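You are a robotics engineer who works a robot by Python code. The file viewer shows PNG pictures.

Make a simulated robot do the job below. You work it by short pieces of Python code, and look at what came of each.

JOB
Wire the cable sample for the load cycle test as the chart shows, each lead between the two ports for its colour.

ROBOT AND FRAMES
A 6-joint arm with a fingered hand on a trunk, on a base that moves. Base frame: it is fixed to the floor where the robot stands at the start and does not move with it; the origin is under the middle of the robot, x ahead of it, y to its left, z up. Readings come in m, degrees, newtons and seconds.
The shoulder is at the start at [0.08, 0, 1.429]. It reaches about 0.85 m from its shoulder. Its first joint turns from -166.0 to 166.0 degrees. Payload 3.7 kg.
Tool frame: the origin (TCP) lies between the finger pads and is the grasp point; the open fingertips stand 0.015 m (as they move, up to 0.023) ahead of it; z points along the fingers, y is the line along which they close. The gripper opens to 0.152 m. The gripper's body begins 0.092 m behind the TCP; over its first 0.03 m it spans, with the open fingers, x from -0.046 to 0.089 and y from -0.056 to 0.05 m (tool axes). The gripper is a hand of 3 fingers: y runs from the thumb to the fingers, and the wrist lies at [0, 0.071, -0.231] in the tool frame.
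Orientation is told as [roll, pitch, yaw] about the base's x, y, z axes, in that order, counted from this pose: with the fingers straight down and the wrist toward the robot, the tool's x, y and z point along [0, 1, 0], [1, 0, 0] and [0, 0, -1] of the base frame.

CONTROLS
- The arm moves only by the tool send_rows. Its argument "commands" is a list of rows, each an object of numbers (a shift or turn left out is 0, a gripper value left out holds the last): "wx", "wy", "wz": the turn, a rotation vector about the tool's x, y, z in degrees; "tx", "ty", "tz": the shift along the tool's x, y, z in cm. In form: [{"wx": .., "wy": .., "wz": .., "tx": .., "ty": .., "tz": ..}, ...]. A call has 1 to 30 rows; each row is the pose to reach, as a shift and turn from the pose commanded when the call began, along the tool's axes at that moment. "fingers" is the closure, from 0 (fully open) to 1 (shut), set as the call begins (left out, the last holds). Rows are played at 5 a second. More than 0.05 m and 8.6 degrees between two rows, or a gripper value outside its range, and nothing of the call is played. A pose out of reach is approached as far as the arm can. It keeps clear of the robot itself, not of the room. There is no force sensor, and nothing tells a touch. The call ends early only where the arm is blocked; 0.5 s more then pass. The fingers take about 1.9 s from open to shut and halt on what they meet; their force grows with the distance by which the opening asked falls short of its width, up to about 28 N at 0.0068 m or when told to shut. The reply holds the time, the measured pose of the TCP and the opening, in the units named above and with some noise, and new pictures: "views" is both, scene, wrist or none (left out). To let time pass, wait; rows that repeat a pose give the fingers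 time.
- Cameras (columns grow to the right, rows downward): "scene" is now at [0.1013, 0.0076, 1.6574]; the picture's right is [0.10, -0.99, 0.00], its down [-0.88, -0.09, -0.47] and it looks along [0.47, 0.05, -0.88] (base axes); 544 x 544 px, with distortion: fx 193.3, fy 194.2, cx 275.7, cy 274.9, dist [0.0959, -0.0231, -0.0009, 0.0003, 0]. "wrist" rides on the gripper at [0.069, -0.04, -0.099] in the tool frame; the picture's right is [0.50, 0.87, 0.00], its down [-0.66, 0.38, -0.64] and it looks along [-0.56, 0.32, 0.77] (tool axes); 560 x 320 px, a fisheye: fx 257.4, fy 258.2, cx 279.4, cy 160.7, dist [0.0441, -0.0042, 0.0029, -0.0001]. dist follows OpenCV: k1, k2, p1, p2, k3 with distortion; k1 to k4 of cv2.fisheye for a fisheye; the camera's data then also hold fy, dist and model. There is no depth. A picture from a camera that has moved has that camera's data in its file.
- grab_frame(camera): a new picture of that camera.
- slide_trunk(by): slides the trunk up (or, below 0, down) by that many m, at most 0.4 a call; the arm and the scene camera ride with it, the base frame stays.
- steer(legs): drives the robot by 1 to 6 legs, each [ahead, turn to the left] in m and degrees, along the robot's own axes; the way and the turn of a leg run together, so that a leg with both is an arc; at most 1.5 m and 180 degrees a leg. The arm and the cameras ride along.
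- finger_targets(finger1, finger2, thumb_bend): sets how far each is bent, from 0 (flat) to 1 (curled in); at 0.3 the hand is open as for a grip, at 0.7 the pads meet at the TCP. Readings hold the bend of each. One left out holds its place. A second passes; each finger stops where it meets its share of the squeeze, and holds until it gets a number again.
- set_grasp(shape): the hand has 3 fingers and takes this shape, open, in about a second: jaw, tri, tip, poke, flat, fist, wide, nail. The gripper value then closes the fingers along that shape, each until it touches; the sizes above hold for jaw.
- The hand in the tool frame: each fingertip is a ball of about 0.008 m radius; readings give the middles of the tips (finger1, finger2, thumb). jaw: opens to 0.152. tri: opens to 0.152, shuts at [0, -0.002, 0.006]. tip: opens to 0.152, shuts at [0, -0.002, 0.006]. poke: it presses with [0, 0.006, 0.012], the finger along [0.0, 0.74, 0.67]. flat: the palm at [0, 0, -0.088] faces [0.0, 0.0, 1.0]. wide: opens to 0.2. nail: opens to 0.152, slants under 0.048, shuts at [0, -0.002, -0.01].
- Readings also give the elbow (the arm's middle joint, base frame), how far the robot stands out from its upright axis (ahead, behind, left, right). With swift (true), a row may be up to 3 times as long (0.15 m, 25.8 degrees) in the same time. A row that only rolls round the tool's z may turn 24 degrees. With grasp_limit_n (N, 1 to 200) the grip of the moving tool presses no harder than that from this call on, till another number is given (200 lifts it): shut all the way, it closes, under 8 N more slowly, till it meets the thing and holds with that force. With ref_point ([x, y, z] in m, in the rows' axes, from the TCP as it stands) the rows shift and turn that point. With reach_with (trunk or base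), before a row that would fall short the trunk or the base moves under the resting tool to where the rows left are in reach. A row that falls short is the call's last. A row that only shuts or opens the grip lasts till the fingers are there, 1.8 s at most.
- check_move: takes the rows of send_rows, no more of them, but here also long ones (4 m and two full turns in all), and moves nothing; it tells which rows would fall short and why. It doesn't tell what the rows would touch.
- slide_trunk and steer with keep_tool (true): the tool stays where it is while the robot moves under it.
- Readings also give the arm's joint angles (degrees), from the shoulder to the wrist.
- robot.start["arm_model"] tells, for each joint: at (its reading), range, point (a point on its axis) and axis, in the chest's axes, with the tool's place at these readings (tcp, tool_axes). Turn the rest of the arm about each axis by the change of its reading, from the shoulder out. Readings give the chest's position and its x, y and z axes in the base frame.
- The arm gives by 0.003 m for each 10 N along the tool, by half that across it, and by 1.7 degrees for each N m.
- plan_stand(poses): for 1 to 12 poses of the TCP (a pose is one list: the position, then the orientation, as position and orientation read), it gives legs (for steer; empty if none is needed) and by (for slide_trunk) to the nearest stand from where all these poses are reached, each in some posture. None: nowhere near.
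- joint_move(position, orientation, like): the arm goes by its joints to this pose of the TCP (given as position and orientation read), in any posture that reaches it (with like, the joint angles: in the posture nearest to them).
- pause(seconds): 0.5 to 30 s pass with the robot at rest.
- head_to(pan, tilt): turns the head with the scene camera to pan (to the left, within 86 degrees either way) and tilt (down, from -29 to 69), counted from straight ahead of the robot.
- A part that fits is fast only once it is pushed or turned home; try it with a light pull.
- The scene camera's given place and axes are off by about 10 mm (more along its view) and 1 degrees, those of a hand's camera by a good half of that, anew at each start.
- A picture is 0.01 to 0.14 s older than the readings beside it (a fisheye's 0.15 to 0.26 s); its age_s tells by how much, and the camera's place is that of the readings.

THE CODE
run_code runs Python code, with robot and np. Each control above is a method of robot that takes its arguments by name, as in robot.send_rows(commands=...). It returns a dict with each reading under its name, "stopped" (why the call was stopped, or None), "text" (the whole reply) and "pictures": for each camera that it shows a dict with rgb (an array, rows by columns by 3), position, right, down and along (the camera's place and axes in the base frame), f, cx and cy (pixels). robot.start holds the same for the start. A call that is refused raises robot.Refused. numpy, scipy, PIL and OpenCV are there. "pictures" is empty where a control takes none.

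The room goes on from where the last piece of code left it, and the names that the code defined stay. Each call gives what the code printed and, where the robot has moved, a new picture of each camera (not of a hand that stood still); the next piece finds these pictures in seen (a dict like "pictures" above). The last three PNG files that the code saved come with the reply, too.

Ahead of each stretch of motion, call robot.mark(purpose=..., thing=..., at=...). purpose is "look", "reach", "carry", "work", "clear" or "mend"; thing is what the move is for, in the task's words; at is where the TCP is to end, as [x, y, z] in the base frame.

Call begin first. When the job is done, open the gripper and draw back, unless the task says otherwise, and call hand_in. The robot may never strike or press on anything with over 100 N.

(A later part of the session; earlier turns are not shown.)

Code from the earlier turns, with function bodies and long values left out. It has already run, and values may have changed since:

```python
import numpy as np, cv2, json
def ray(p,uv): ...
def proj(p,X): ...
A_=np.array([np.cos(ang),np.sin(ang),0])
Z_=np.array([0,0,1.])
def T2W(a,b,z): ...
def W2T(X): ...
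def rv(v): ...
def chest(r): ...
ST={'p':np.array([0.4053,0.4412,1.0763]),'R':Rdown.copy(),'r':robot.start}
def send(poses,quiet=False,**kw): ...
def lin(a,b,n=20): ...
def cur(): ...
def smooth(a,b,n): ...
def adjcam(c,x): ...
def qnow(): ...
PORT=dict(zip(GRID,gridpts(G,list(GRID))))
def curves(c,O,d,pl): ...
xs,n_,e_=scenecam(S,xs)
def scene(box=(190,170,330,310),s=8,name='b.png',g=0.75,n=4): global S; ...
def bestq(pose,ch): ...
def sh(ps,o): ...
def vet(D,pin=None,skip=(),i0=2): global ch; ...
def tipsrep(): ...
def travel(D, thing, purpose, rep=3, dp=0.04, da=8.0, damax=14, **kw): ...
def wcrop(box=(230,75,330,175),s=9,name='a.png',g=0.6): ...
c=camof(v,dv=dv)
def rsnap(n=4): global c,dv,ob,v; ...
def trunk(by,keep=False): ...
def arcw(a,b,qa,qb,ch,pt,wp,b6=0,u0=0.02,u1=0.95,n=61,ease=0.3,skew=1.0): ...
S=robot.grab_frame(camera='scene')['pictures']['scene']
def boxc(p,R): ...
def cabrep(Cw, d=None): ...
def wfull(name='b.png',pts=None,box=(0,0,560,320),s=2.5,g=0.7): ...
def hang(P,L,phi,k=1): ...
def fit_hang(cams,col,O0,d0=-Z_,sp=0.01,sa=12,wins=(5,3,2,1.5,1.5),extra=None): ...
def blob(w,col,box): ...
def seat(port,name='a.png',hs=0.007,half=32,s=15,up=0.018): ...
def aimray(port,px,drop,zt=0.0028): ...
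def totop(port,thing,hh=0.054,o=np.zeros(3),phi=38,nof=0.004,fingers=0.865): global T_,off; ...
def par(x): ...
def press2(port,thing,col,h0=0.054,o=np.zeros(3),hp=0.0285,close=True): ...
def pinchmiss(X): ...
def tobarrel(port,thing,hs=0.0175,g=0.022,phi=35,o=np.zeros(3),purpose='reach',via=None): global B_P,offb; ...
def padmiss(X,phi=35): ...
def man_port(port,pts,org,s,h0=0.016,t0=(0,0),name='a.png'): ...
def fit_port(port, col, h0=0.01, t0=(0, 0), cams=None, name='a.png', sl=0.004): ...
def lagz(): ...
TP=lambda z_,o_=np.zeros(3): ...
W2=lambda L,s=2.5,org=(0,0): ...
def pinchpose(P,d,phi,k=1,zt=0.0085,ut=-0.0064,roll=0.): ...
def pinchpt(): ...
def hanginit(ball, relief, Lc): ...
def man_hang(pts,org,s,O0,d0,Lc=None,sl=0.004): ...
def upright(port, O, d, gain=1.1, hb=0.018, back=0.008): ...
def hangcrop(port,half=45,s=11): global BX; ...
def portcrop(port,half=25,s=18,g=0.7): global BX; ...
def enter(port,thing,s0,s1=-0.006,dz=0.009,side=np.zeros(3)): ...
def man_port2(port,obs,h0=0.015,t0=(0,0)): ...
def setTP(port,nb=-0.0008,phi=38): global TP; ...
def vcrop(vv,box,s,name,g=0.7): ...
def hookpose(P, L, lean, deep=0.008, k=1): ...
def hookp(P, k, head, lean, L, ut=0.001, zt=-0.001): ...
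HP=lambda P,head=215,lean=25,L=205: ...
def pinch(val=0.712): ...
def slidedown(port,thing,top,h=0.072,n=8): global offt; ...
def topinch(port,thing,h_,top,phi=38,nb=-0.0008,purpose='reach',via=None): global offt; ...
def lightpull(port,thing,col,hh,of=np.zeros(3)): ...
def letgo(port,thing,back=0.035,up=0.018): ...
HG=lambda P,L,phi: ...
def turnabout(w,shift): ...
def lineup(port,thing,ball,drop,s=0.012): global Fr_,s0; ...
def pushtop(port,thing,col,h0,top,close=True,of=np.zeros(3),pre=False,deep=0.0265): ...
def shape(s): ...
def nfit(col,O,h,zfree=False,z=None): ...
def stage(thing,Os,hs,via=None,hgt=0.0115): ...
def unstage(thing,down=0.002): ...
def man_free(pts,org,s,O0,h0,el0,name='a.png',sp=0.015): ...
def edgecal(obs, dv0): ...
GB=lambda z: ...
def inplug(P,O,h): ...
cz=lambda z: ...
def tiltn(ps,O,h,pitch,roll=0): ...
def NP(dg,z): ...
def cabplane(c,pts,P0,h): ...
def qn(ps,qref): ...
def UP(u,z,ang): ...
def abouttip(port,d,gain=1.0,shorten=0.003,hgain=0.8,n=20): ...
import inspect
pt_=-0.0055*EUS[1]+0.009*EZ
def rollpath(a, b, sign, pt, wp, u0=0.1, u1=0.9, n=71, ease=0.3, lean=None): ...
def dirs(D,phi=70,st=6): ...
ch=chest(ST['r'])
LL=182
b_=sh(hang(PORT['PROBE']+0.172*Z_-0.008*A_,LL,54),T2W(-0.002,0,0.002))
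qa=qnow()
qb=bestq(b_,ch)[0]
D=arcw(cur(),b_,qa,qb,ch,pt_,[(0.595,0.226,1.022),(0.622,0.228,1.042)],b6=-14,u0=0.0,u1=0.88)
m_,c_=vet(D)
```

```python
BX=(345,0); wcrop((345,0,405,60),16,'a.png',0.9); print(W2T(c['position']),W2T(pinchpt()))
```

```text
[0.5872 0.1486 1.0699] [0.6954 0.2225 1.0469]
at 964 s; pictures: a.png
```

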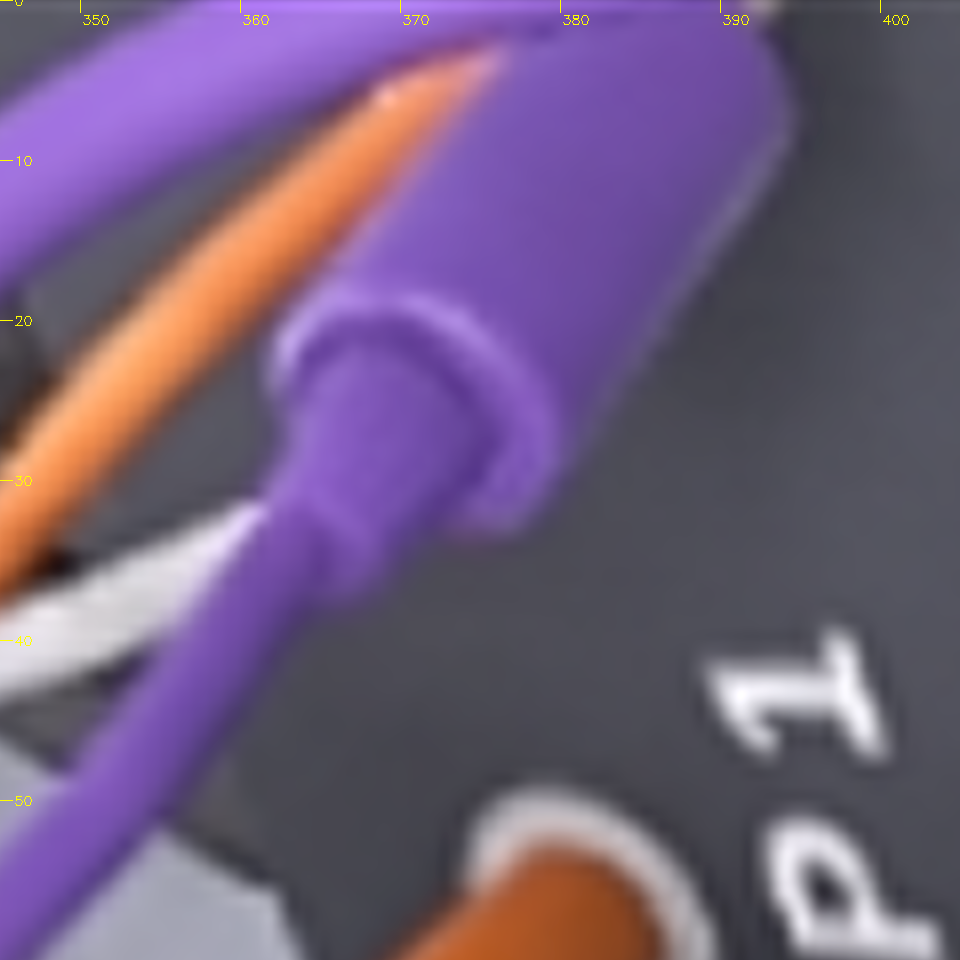

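```python
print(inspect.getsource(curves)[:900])
pts={'side':[(480,90),(420,170),(340,262),(775,175),(680,305),(575,445)],'front':[(797,110),(785,65),(750,22)],'back':[(268,370),(330,292),(400,290),(500,345),(558,440),(510,533)]}
O,d=man_hang(pts,BX,16,pinchpt()-0.122*Z_,-Z_,None)
```

```text
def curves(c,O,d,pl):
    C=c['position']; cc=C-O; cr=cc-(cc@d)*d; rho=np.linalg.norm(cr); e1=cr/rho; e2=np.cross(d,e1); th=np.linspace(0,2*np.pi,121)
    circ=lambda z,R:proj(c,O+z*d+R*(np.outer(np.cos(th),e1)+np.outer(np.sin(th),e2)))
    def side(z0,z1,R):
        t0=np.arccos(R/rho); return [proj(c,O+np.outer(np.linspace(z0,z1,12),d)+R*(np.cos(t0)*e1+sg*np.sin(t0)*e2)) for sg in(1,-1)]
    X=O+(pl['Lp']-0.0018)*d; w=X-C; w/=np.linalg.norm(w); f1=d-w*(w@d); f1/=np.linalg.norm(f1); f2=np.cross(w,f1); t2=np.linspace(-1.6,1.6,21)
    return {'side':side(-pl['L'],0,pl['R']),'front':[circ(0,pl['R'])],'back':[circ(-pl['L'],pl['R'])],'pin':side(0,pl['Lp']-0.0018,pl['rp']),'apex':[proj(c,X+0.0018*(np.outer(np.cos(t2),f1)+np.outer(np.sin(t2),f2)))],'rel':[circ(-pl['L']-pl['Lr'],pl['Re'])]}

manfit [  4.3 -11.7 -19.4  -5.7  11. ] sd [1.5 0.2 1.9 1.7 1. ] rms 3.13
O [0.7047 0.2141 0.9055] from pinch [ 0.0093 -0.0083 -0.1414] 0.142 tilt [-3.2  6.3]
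at 964 s; pictures: a.png
```

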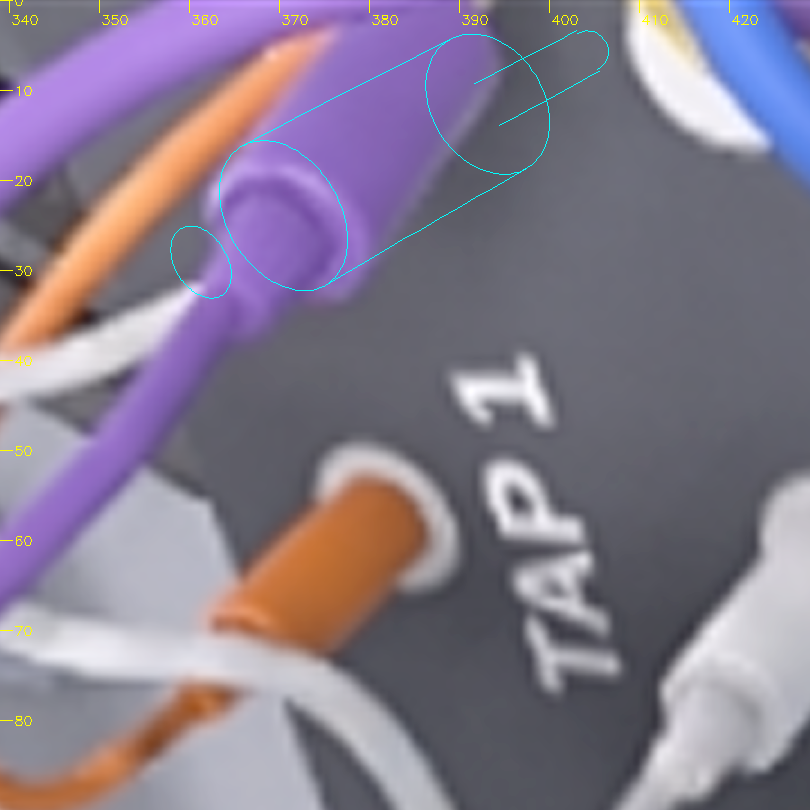

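```python
def atlen(px,L_):
    r_=ray(c,np.array([px],float))[0]; r_/=np.linalg.norm(r_); ts=np.linspace(0.08,0.35,900); X=c['position']+ts[:,None]*r_; e=np.linalg.norm(X-pinchpt(),axis=1); i0=e.argmin(); return X[i0+np.abs(e[i0:]-L_).argmin()]
O0=atlen((386.5,3.5),0.122); Bk=atlen((370.7,25.7),0.094); d0=(O0-Bk)/np.linalg.norm(O0-Bk); print(W2T(O0),W2T(d0),np.linalg.norm(O0-Bk))
pts['rel']=[(315,600),(370,590),(380,545),(320,500)]
O,d=man_hang(pts,BX,16,O0,d0,None)
```

```text
[0.6921 0.1995 0.9272] [ 0.167  -0.0908 -0.9818] 0.028823541252336563
manfit [ 12.2   0.7 -13.3  -5.2  -1. ] sd [1.2 0.2 1.6 1.2 1.2] rms 0.24
O [0.7025 0.2058 0.9139] from pinch [ 0.0071 -0.0167 -0.133 ] 0.1343 tilt [ 6.7 -5.8]
at 964 s; pictures: a.png
```

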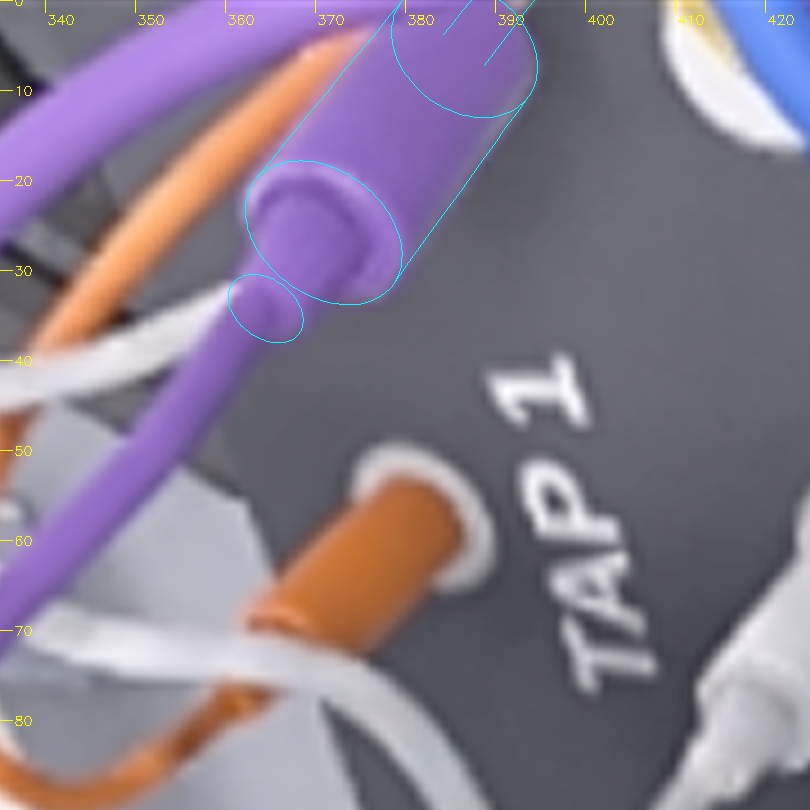

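```python
dd=T2W(W2T(d)[0],0.2*W2T(d)[1],-1.); dd/=np.linalg.norm(dd)
Pp=pinchpt(); w=np.cross(dd,-Z_); w=w/np.linalg.norm(w)*np.arccos(-dd[2]); X=rv(0.8*w)@(O+0.0162*d-Pp)
e=c['position']-PORT['PROBE']; e/=np.linalg.norm(e)
Pn=PORT['PROBE']+0.0028*Z_+0.016*e-X
tg=turnabout(1.1*w,Pn-Pp); print(W2T(Pn),W2T(Pp),np.degrees(np.linalg.norm(w))); vet(lin(cur(),tg,10))
robot.mark(purpose='carry',thing='purple lead to PROBE',at=tg[0].tolist()); send(smooth(cur(),tg,7)+[tg]*6); tipsrep(); rsnap(4); BX=(345,0); wcrop((345,0,405,60),16,'a.png',0.9); wfull('b.png')
```

```text
[0.6972 0.2337 1.0385] [0.6954 0.2225 1.0469] 6.735474164624354
q end [-22.  23.   0.  95. -56. -70. -88.] margin 44.9 min|q6| 64.0 {'table': (187, 2, 8), 'box': (134, 2, 8), 'chart': (114, 6, 8), 'plugs': (104, 0, 9)}
t 966.4 stopped None tcp [0.6862 0.2336 1.0407] err mm [-4.1 -0.1  0.7] rot [-0.  -0.3  0.1] q [-22.1, 22.3, 0.0, 96.4, -55.8, -70.1, -87.8] w 0.0099 bend [0.64, 0.69, 0.69] chz 1.3808
tips [[16.6, 10.1, 6.3], [-8.6, 5.3, 6.2], [0.9, -9.2, 6.3]] gap 17.3
rings {'B1': 8, 'B2': 16, 'B3': 29, 'B4': 27, 'TAP2': 27, 'PROBE': 10, 'A3': 19, 'A4': 28, 'TAP1': 20} dv [ 0.  -0.2  0.7] [ 0.23 -0.13  0.06] med 0.13 actual-cmd [-3.8 -0.7  0.8]
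at 966 s; pictures: scene, wrist, a.png, b.png
```

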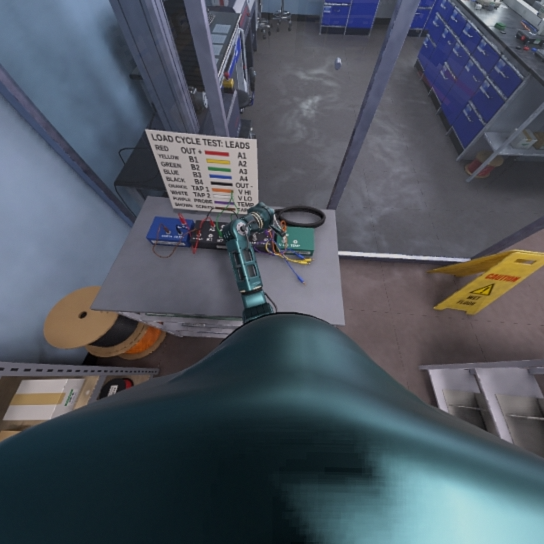

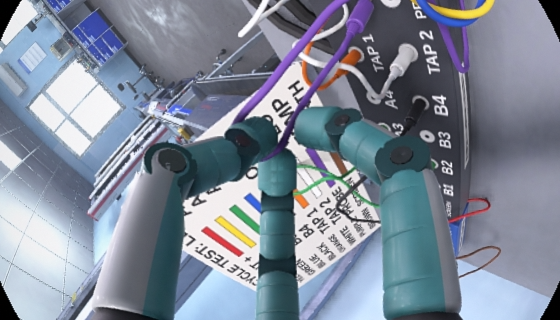

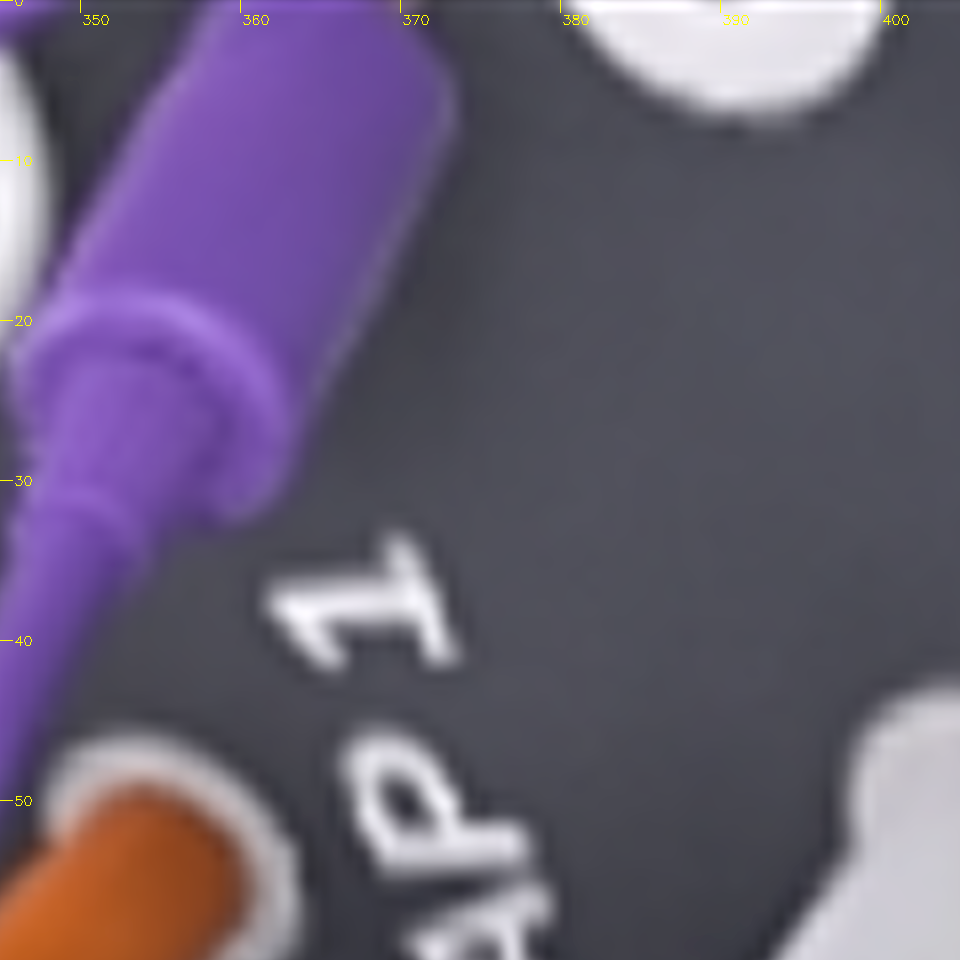

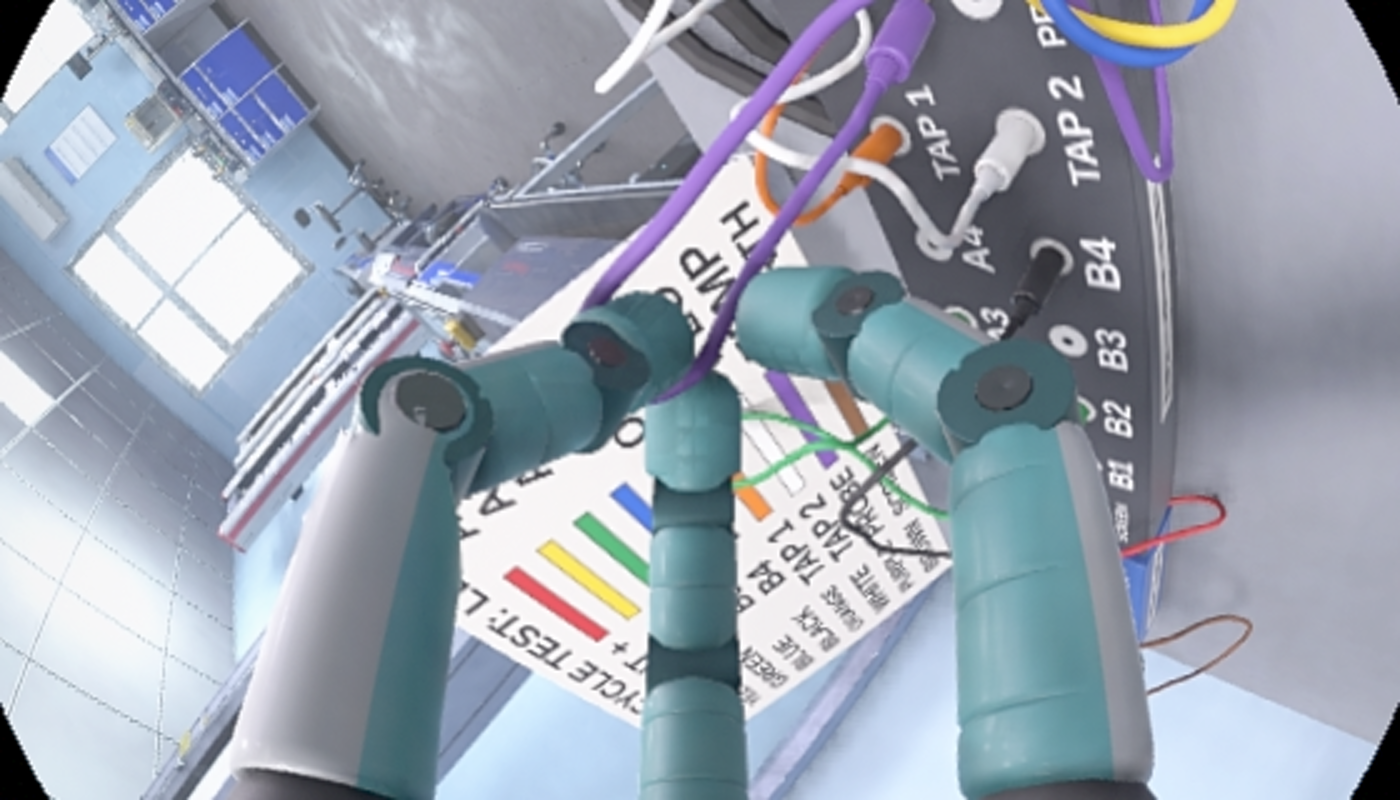

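```python
BX=(330,0); wcrop((330,0,390,60),16,'b.png',0.9)
pts={'side':[(428,20),(375,110),(318,225),(680,160),(620,285),(555,405)],'front':[(700,100),(680,55),(635,12)],'back':[(250,350),(310,295),(400,290),(480,335),(528,430),(475,525)],'rel':[(330,492),(375,520),(388,560)]}
O0=atlen((365,4),0.134); Bk=atlen((354,25.5),0.106); d0=(O0-Bk)/np.linalg.norm(O0-Bk)
O,d=man_hang(pts,BX,16,O0,d0,0.134,0.002); print(W2T(O+0.0162*d-PORT['PROBE'])*1000)
```

```text
manfit [-1.3  0.7  3.   3.9  4.5] sd [1.  0.2 1.4 0.9 1.1] rms 0.31
O [0.7023 0.215  0.9091] from pinch [ 0.0055 -0.0184 -0.1297] 0.1311 tilt [ 9.1 -7. ]
[ 4.9074 -9.6822 20.2393]
at 966 s; pictures: b.png, a.png
```

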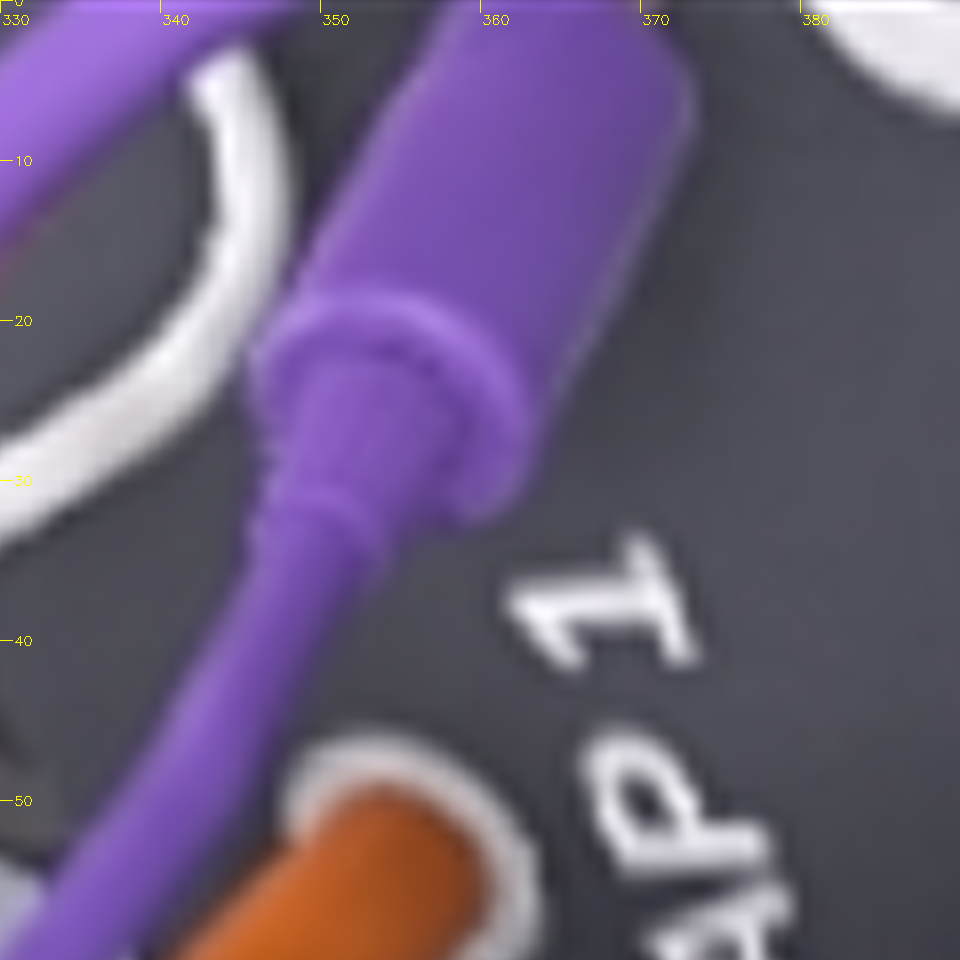

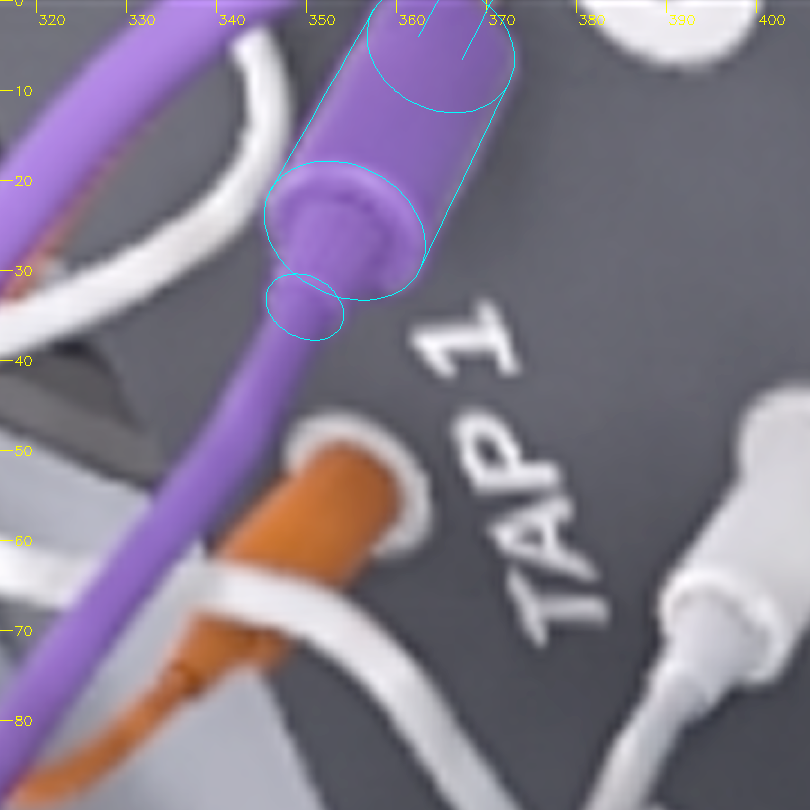

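```python
Pp=pinchpt(); w=np.radians(-10)*A_; X=rv(0.3*w)@(O+0.0162*d-Pp)
e=c['position']-PORT['PROBE']; e/=np.linalg.norm(e)
Pn=PORT['PROBE']+0.0028*Z_+0.015*e-X
tg=turnabout(w,Pn-Pp); print(W2T(Pn),W2T(Pp)); vet(lin(cur(),tg,10))
robot.mark(purpose='carry',thing='purple lead to PROBE',at=tg[0].tolist()); send(smooth(cur(),tg,7)+[tg]*6); tipsrep(); rsnap(4); BX=(345,0); wcrop((345,0,405,60),16,'a.png',0.9); wfull('b.png')
```

```text
[0.685  0.2467 1.0328] [0.6968 0.2334 1.0388]
q end [-27.  23.   0.  92. -66. -71. -88.] margin 44.2 min|q6| 70.0 {'table': (182, 2, 8), 'box': (128, 2, 9), 'chart': (116, 6, 2), 'plugs': (98, 0, 8)}
t 969.1 stopped None tcp [0.675  0.2468 1.0336] err mm [-3.6 -0.6 -0.5] rot [ 0.1 -0.3  0. ] q [-27.2, 22.1, 0.0, 92.9, -66.2, -70.8, -87.8] w 0.0099 bend [0.64, 0.69, 0.69] chz 1.3808
tips [[16.6, 10.1, 6.3], [-8.6, 5.3, 6.2], [0.9, -9.2, 6.3]] gap 17.3
rings {'B4': 24, 'TAP2': 27, 'PROBE': 29, 'A1': 8, 'A4': 7, 'TAP1': 15} dv [ 0.1 -0.2  0.4] [ 0.19 -0.11  0.21] med 0.13 actual-cmd [-3.2 -0.7  0.9]
at 969 s; pictures: scene, wrist, a.png, b.png
```

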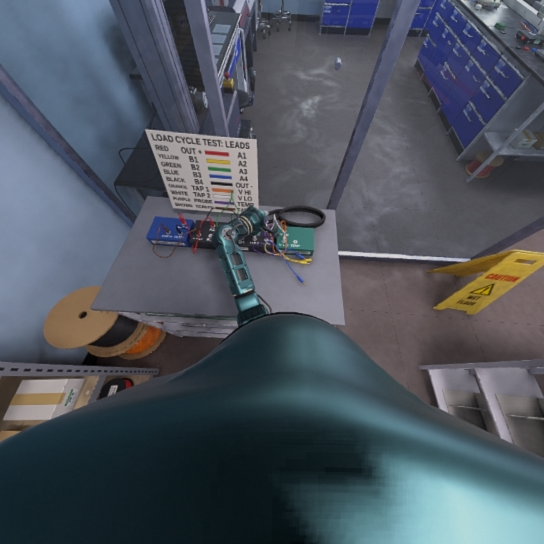

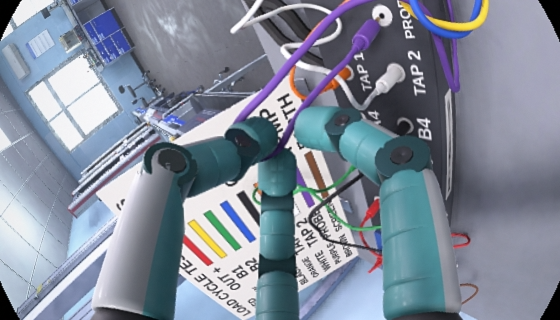

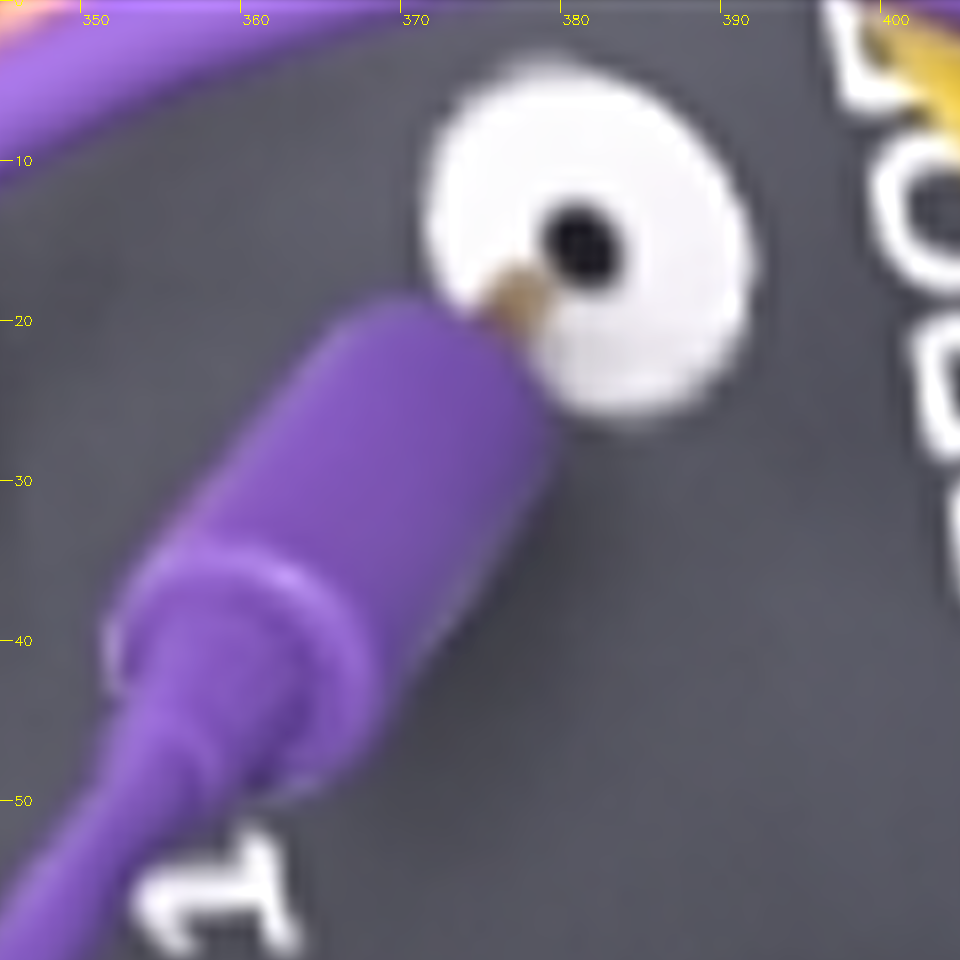

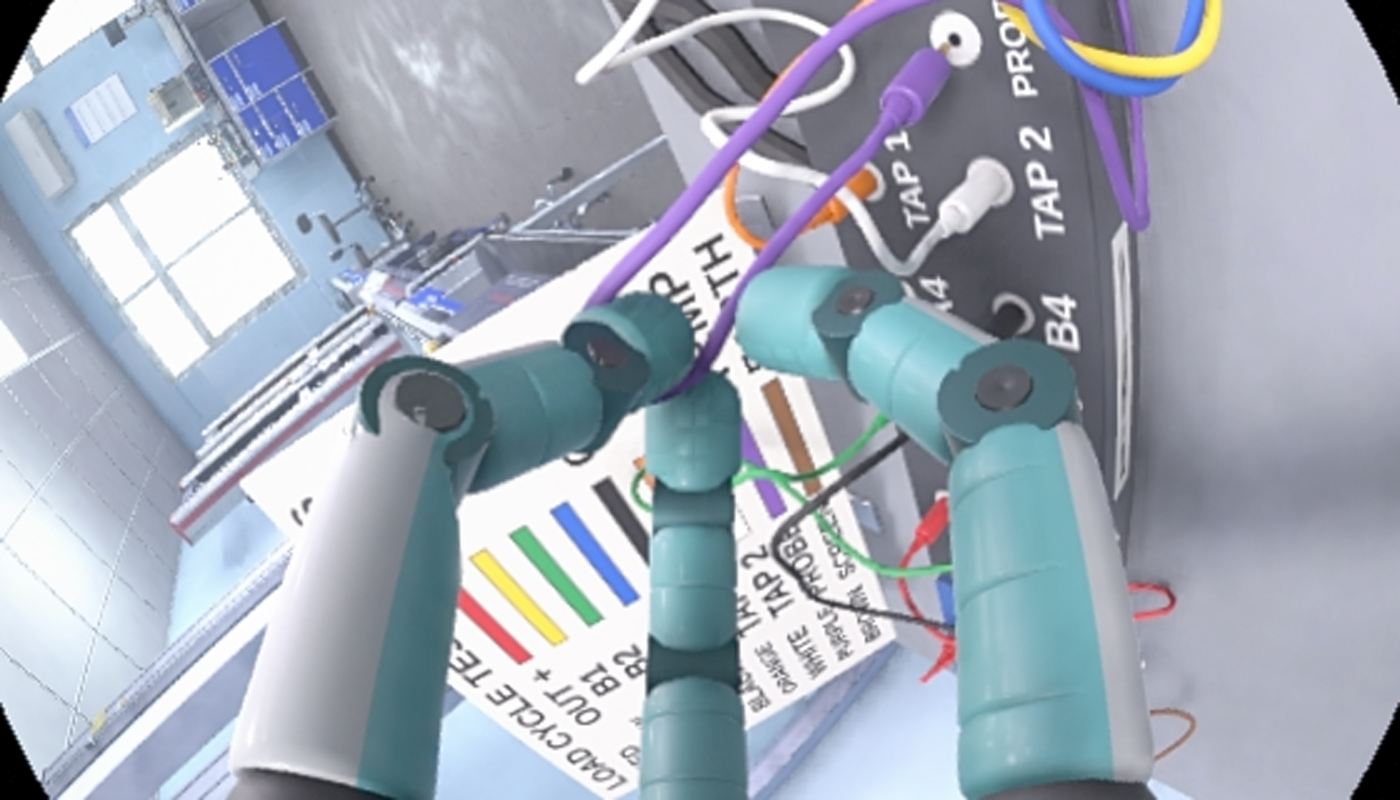

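```python
pts={'side':[(310,350),(235,440),(150,545),(535,490),(470,590),(400,690)],'front':[(360,303),(410,293),(470,315),(545,385),(560,430)],'back':[(103,640),(150,562),(230,548),(320,590),(380,690),(345,770),(275,800)],'pin':[(480,305),(538,345)],'apex':[(510,262),(545,270)]}
O0=atlen((371,26),0.132); Bk=atlen((360,42),0.104); d0=(O0-Bk)/np.linalg.norm(O0-Bk)
O,d=man_hang(pts,BX,16,O0,d0,0.132,0.002); ball=O+0.0162*d; print(W2T(ball-PORT['PROBE'])*1000,proj(c,ball),pinchpt()[2]-ball[2])
```

```text
manfit [-1.8  0.6  1.6 -3.   0.9] sd [0.9 0.2 1.4 0.8 0.7] rms 0.26
O [0.6923 0.2235 0.9049] from pinch [ 0.0067 -0.0231 -0.128 ] 0.1303 tilt [ 9.2 -7.1]
[-5.0111 -1.1942 15.9966] [[377.8143  18.3649]] 0.14389774235375574
at 969 s; pictures: a.png
```

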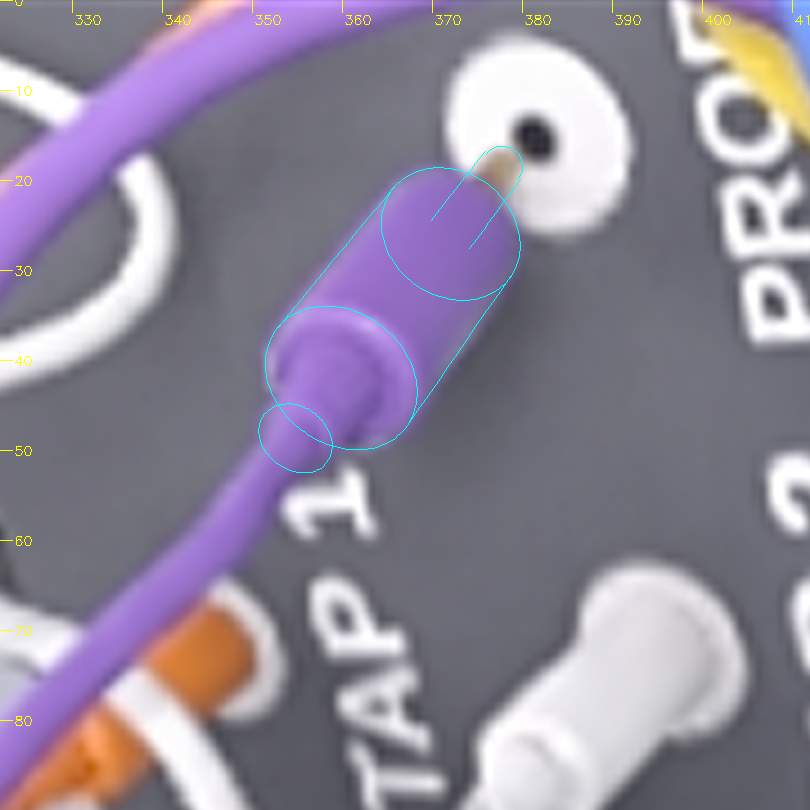

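```python
lineup('PROBE','purple lead',(377.8,18.4),0.141,s=0.007); tipsrep()
```

```text
ball rel port [-5.2 -1.2 16.3] off the line [-2.  -1.4 -1.5] ray [ 0.5   0.18 -0.84] s0 14.2
t 971.6 stopped None tcp [0.6761 0.2478 1.0264] err mm [-4.1  0.6 -0.1] rot [ 0.1 -0.3  0. ] q [-27.2, 22.0, 0.0, 91.5, -66.7, -70.1, -86.3] w 0.0099 bend [0.64, 0.69, 0.69] chz 1.3808
rings {'B4': 21, 'TAP2': 27, 'PROBE': 21, 'A1': 9, 'A2': 16, 'TAP1': 15} dv [ 0.6 -1.1 -0.2] [ 0.07 -0.07  0.08] med 0.12 actual-cmd [-3.5 -0.1  1.4]
(350, 0) port px [379.2  16.8]
tips [[16.6, 10.1, 6.3], [-8.6, 5.3, 6.2], [0.9, -9.2, 6.3]] gap 17.3
at 972 s; pictures: scene, wrist, a.png
```

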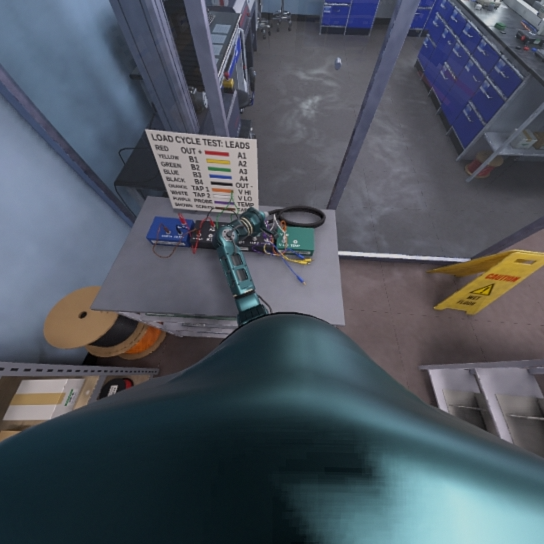

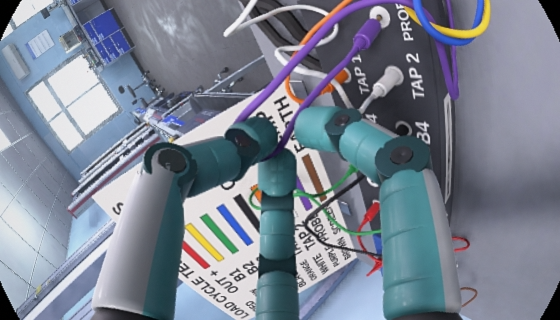

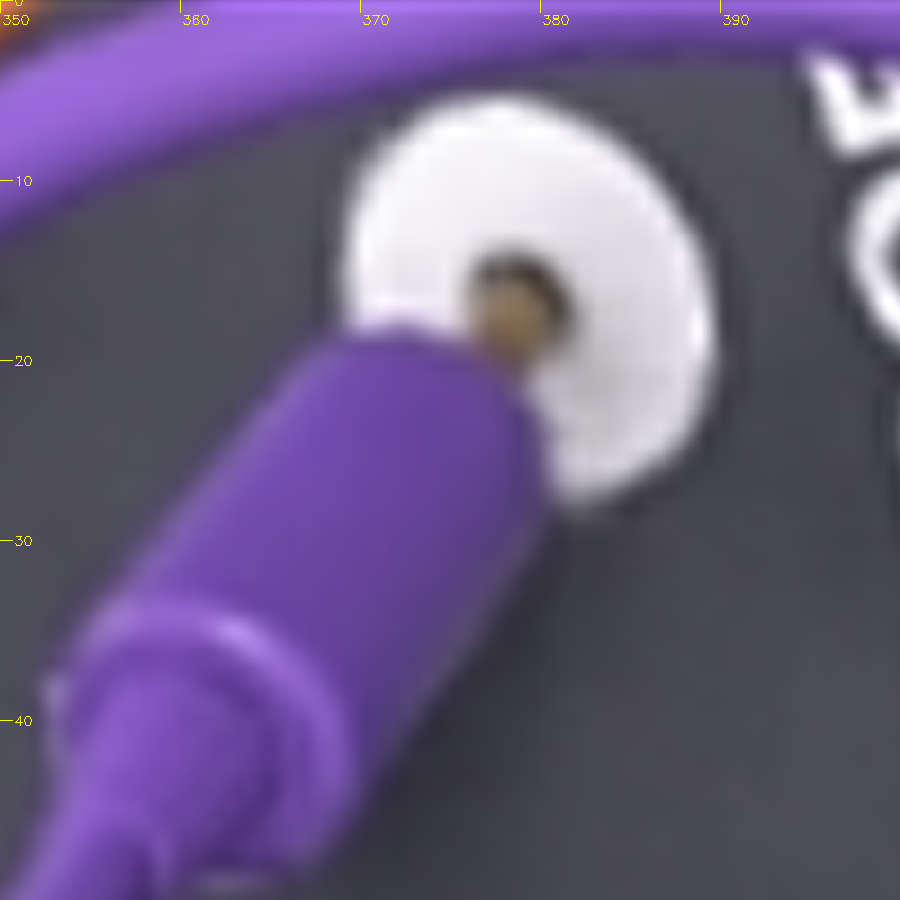

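```python
Fr_,s0=aimray('PROBE',(378.4,17.5),0.141)
enter('PROBE','purple lead',s0,s1=-0.007,dz=0.003,side=T2W(0.003,-0.004,0)); tipsrep()
```

```text
ball rel port [-4.5 -1.4  9.2] off the line [ 0.5 -0.   0.3] ray [ 0.5   0.18 -0.85] s0 7.9
t 974.3 stopped None tcp [0.6871 0.2472 1.0111] err mm [-3.6  1.4 -0.9] rot [ 0.  -0.4  0. ] q [-26.4, 22.8, 0.0, 86.6, -67.7, -67.9, -82.6] w 0.0099 bend [0.64, 0.69, 0.69] chz 1.3808
rings {'B4': 11, 'TAP2': 28, 'PROBE': 19, 'A1': 9, 'A2': 19, 'TAP1': 25} dv [ 1.3  1.  -0.5] [ 0.18 -0.04  0.2 ] med 0.14 actual-cmd [-3.2  0.5  0.4]
(338, 0) port px [382.5  21.5]
tips [[16.6, 10.1, 6.3], [-8.6, 5.3, 6.2], [0.9, -9.2, 6.3]] gap 17.3
at 974 s; pictures: scene, wrist, a.png
```

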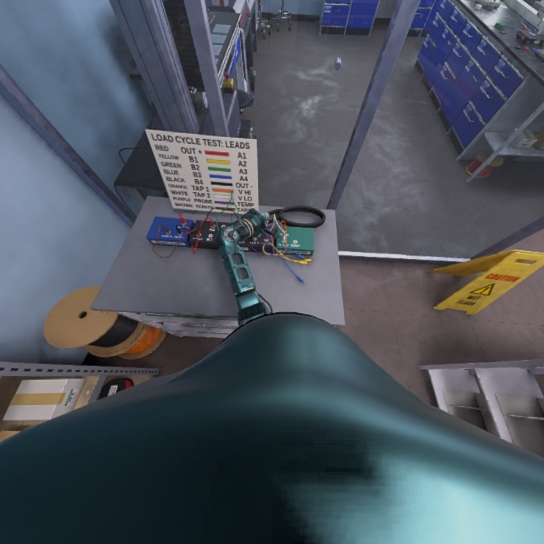

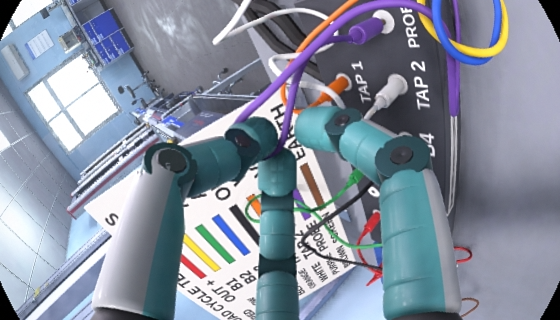

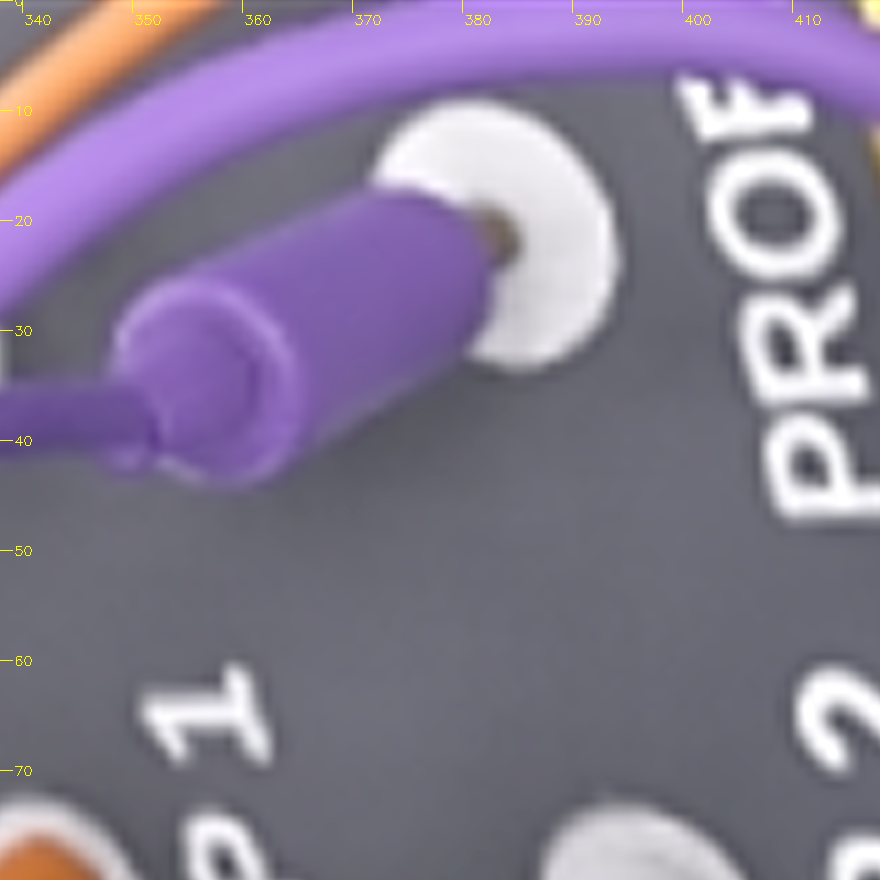

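```python
pts={'side':[(350,198),(280,232),(205,272),(450,365),(380,405),(315,442)],'front':[(400,184),(440,197),(475,232),(494,290),(478,342)],'back':[(112,350),(135,300),(190,277),(255,305),(300,385),(285,462),(230,487),(170,470)]}
O,d=man_port('PROBE',pts,BX,11); wfull('b.png',box=(200,0,520,200),s=4); print(W2T(pinchpt()-PORT['PROBE']))
```

```text
manfit [15.5 -4.3 -3.9 -0.7  0.1] sd [1.  0.7 0.4 0.4 0.2] rms 0.37
[-0.0021  0.0236  0.1373]
at 974 s; pictures: a.png, b.png
```

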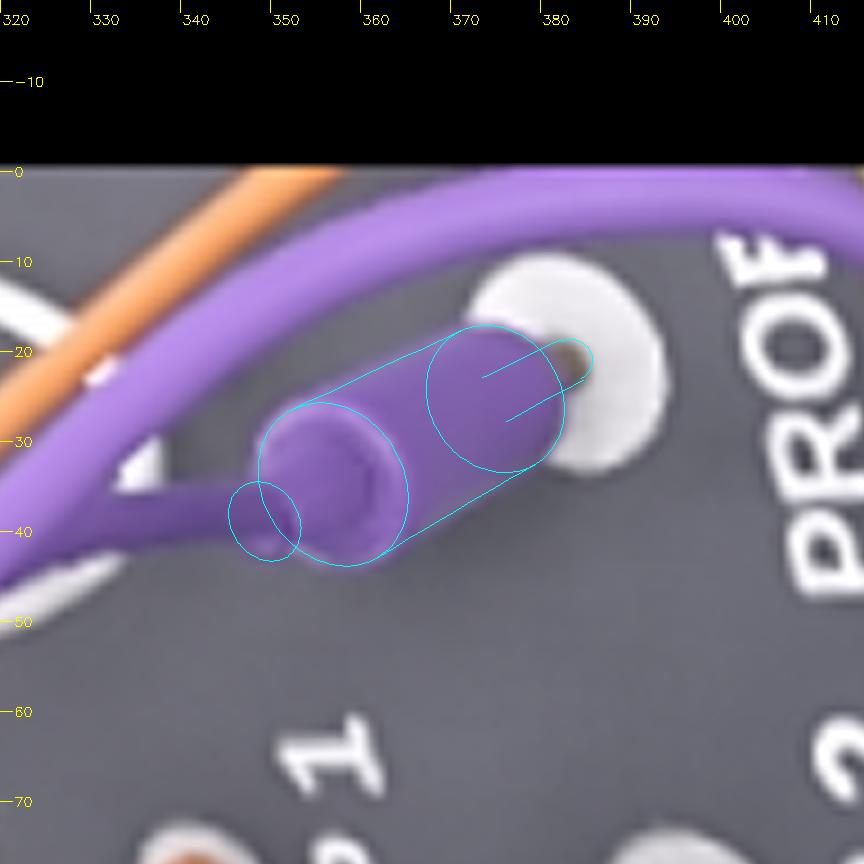

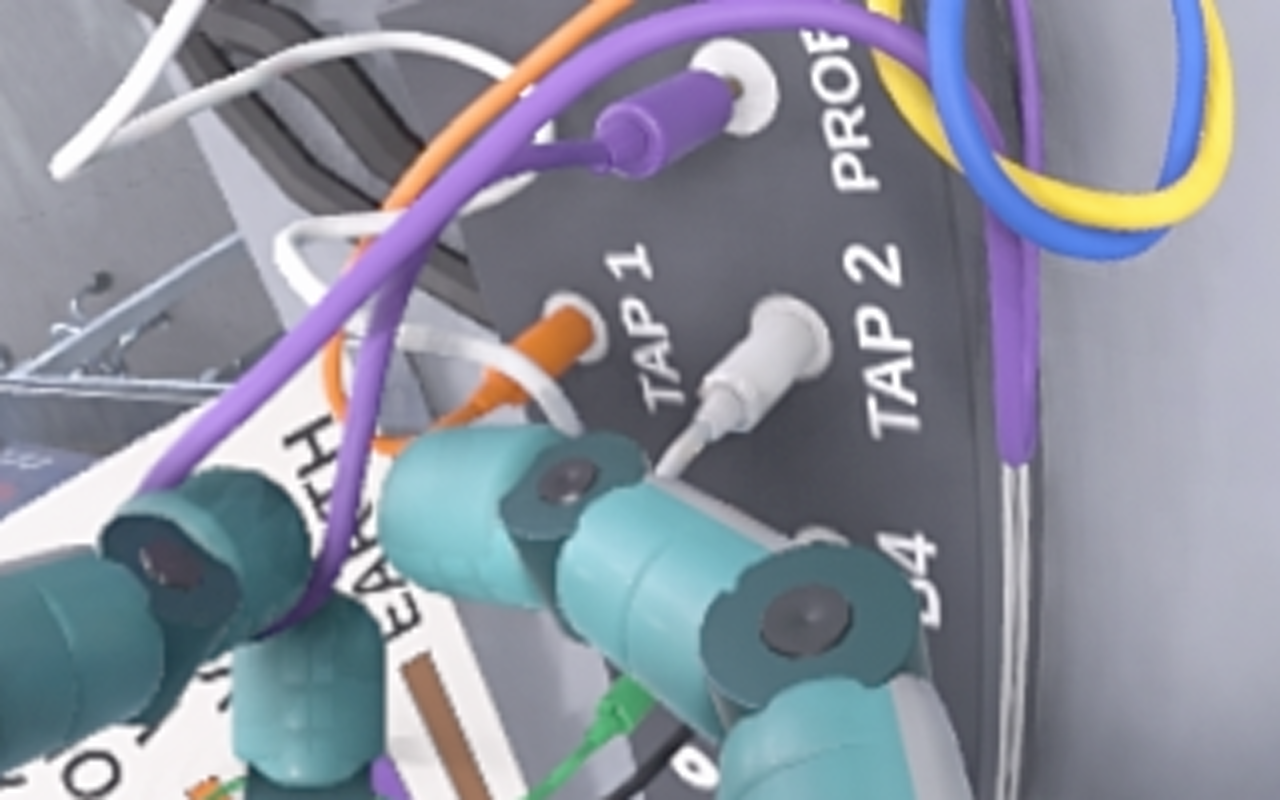

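```python
top=T2W(-0.002,-0.002,0)
slidedown('PROBE','purple plug',top,h=0.078,n=9); wfull('b.png')
```

```text
q end [-20.  23.   0.  81. -55. -66. -84.] margin 47.1 min|q6| 66.0 {'table': (104, 0, 9), 'box': (51, 0, 9), 'chart': (113, 6, 2), 'plugs': (44, 6, 9)}
t 977.0 stopped None tcp [0.6859 0.2211 0.9536] err mm [-3.9  1.3  0.5] rot [-0.  -0.3  0.1] q [-19.9, 22.7, 0.0, 82.2, -54.9, -66.0, -84.4] w 0.0213 bend [0.65, 0.65, 0.64] chz 1.3808
rings {'PROBE': 24, 'A1': 18, 'A2': 25, 'A3': 27, 'A4': 29, 'TAP1': 5} dv [ 0.2 -0.4  1.9] [ 0.15 -0.02  0.09] med 0.17 actual-cmd [-3.3  0.3  2.6]
(281, 32) port px [330.6  70.4]
at 977 s; pictures: scene, wrist, a.png, b.png
```

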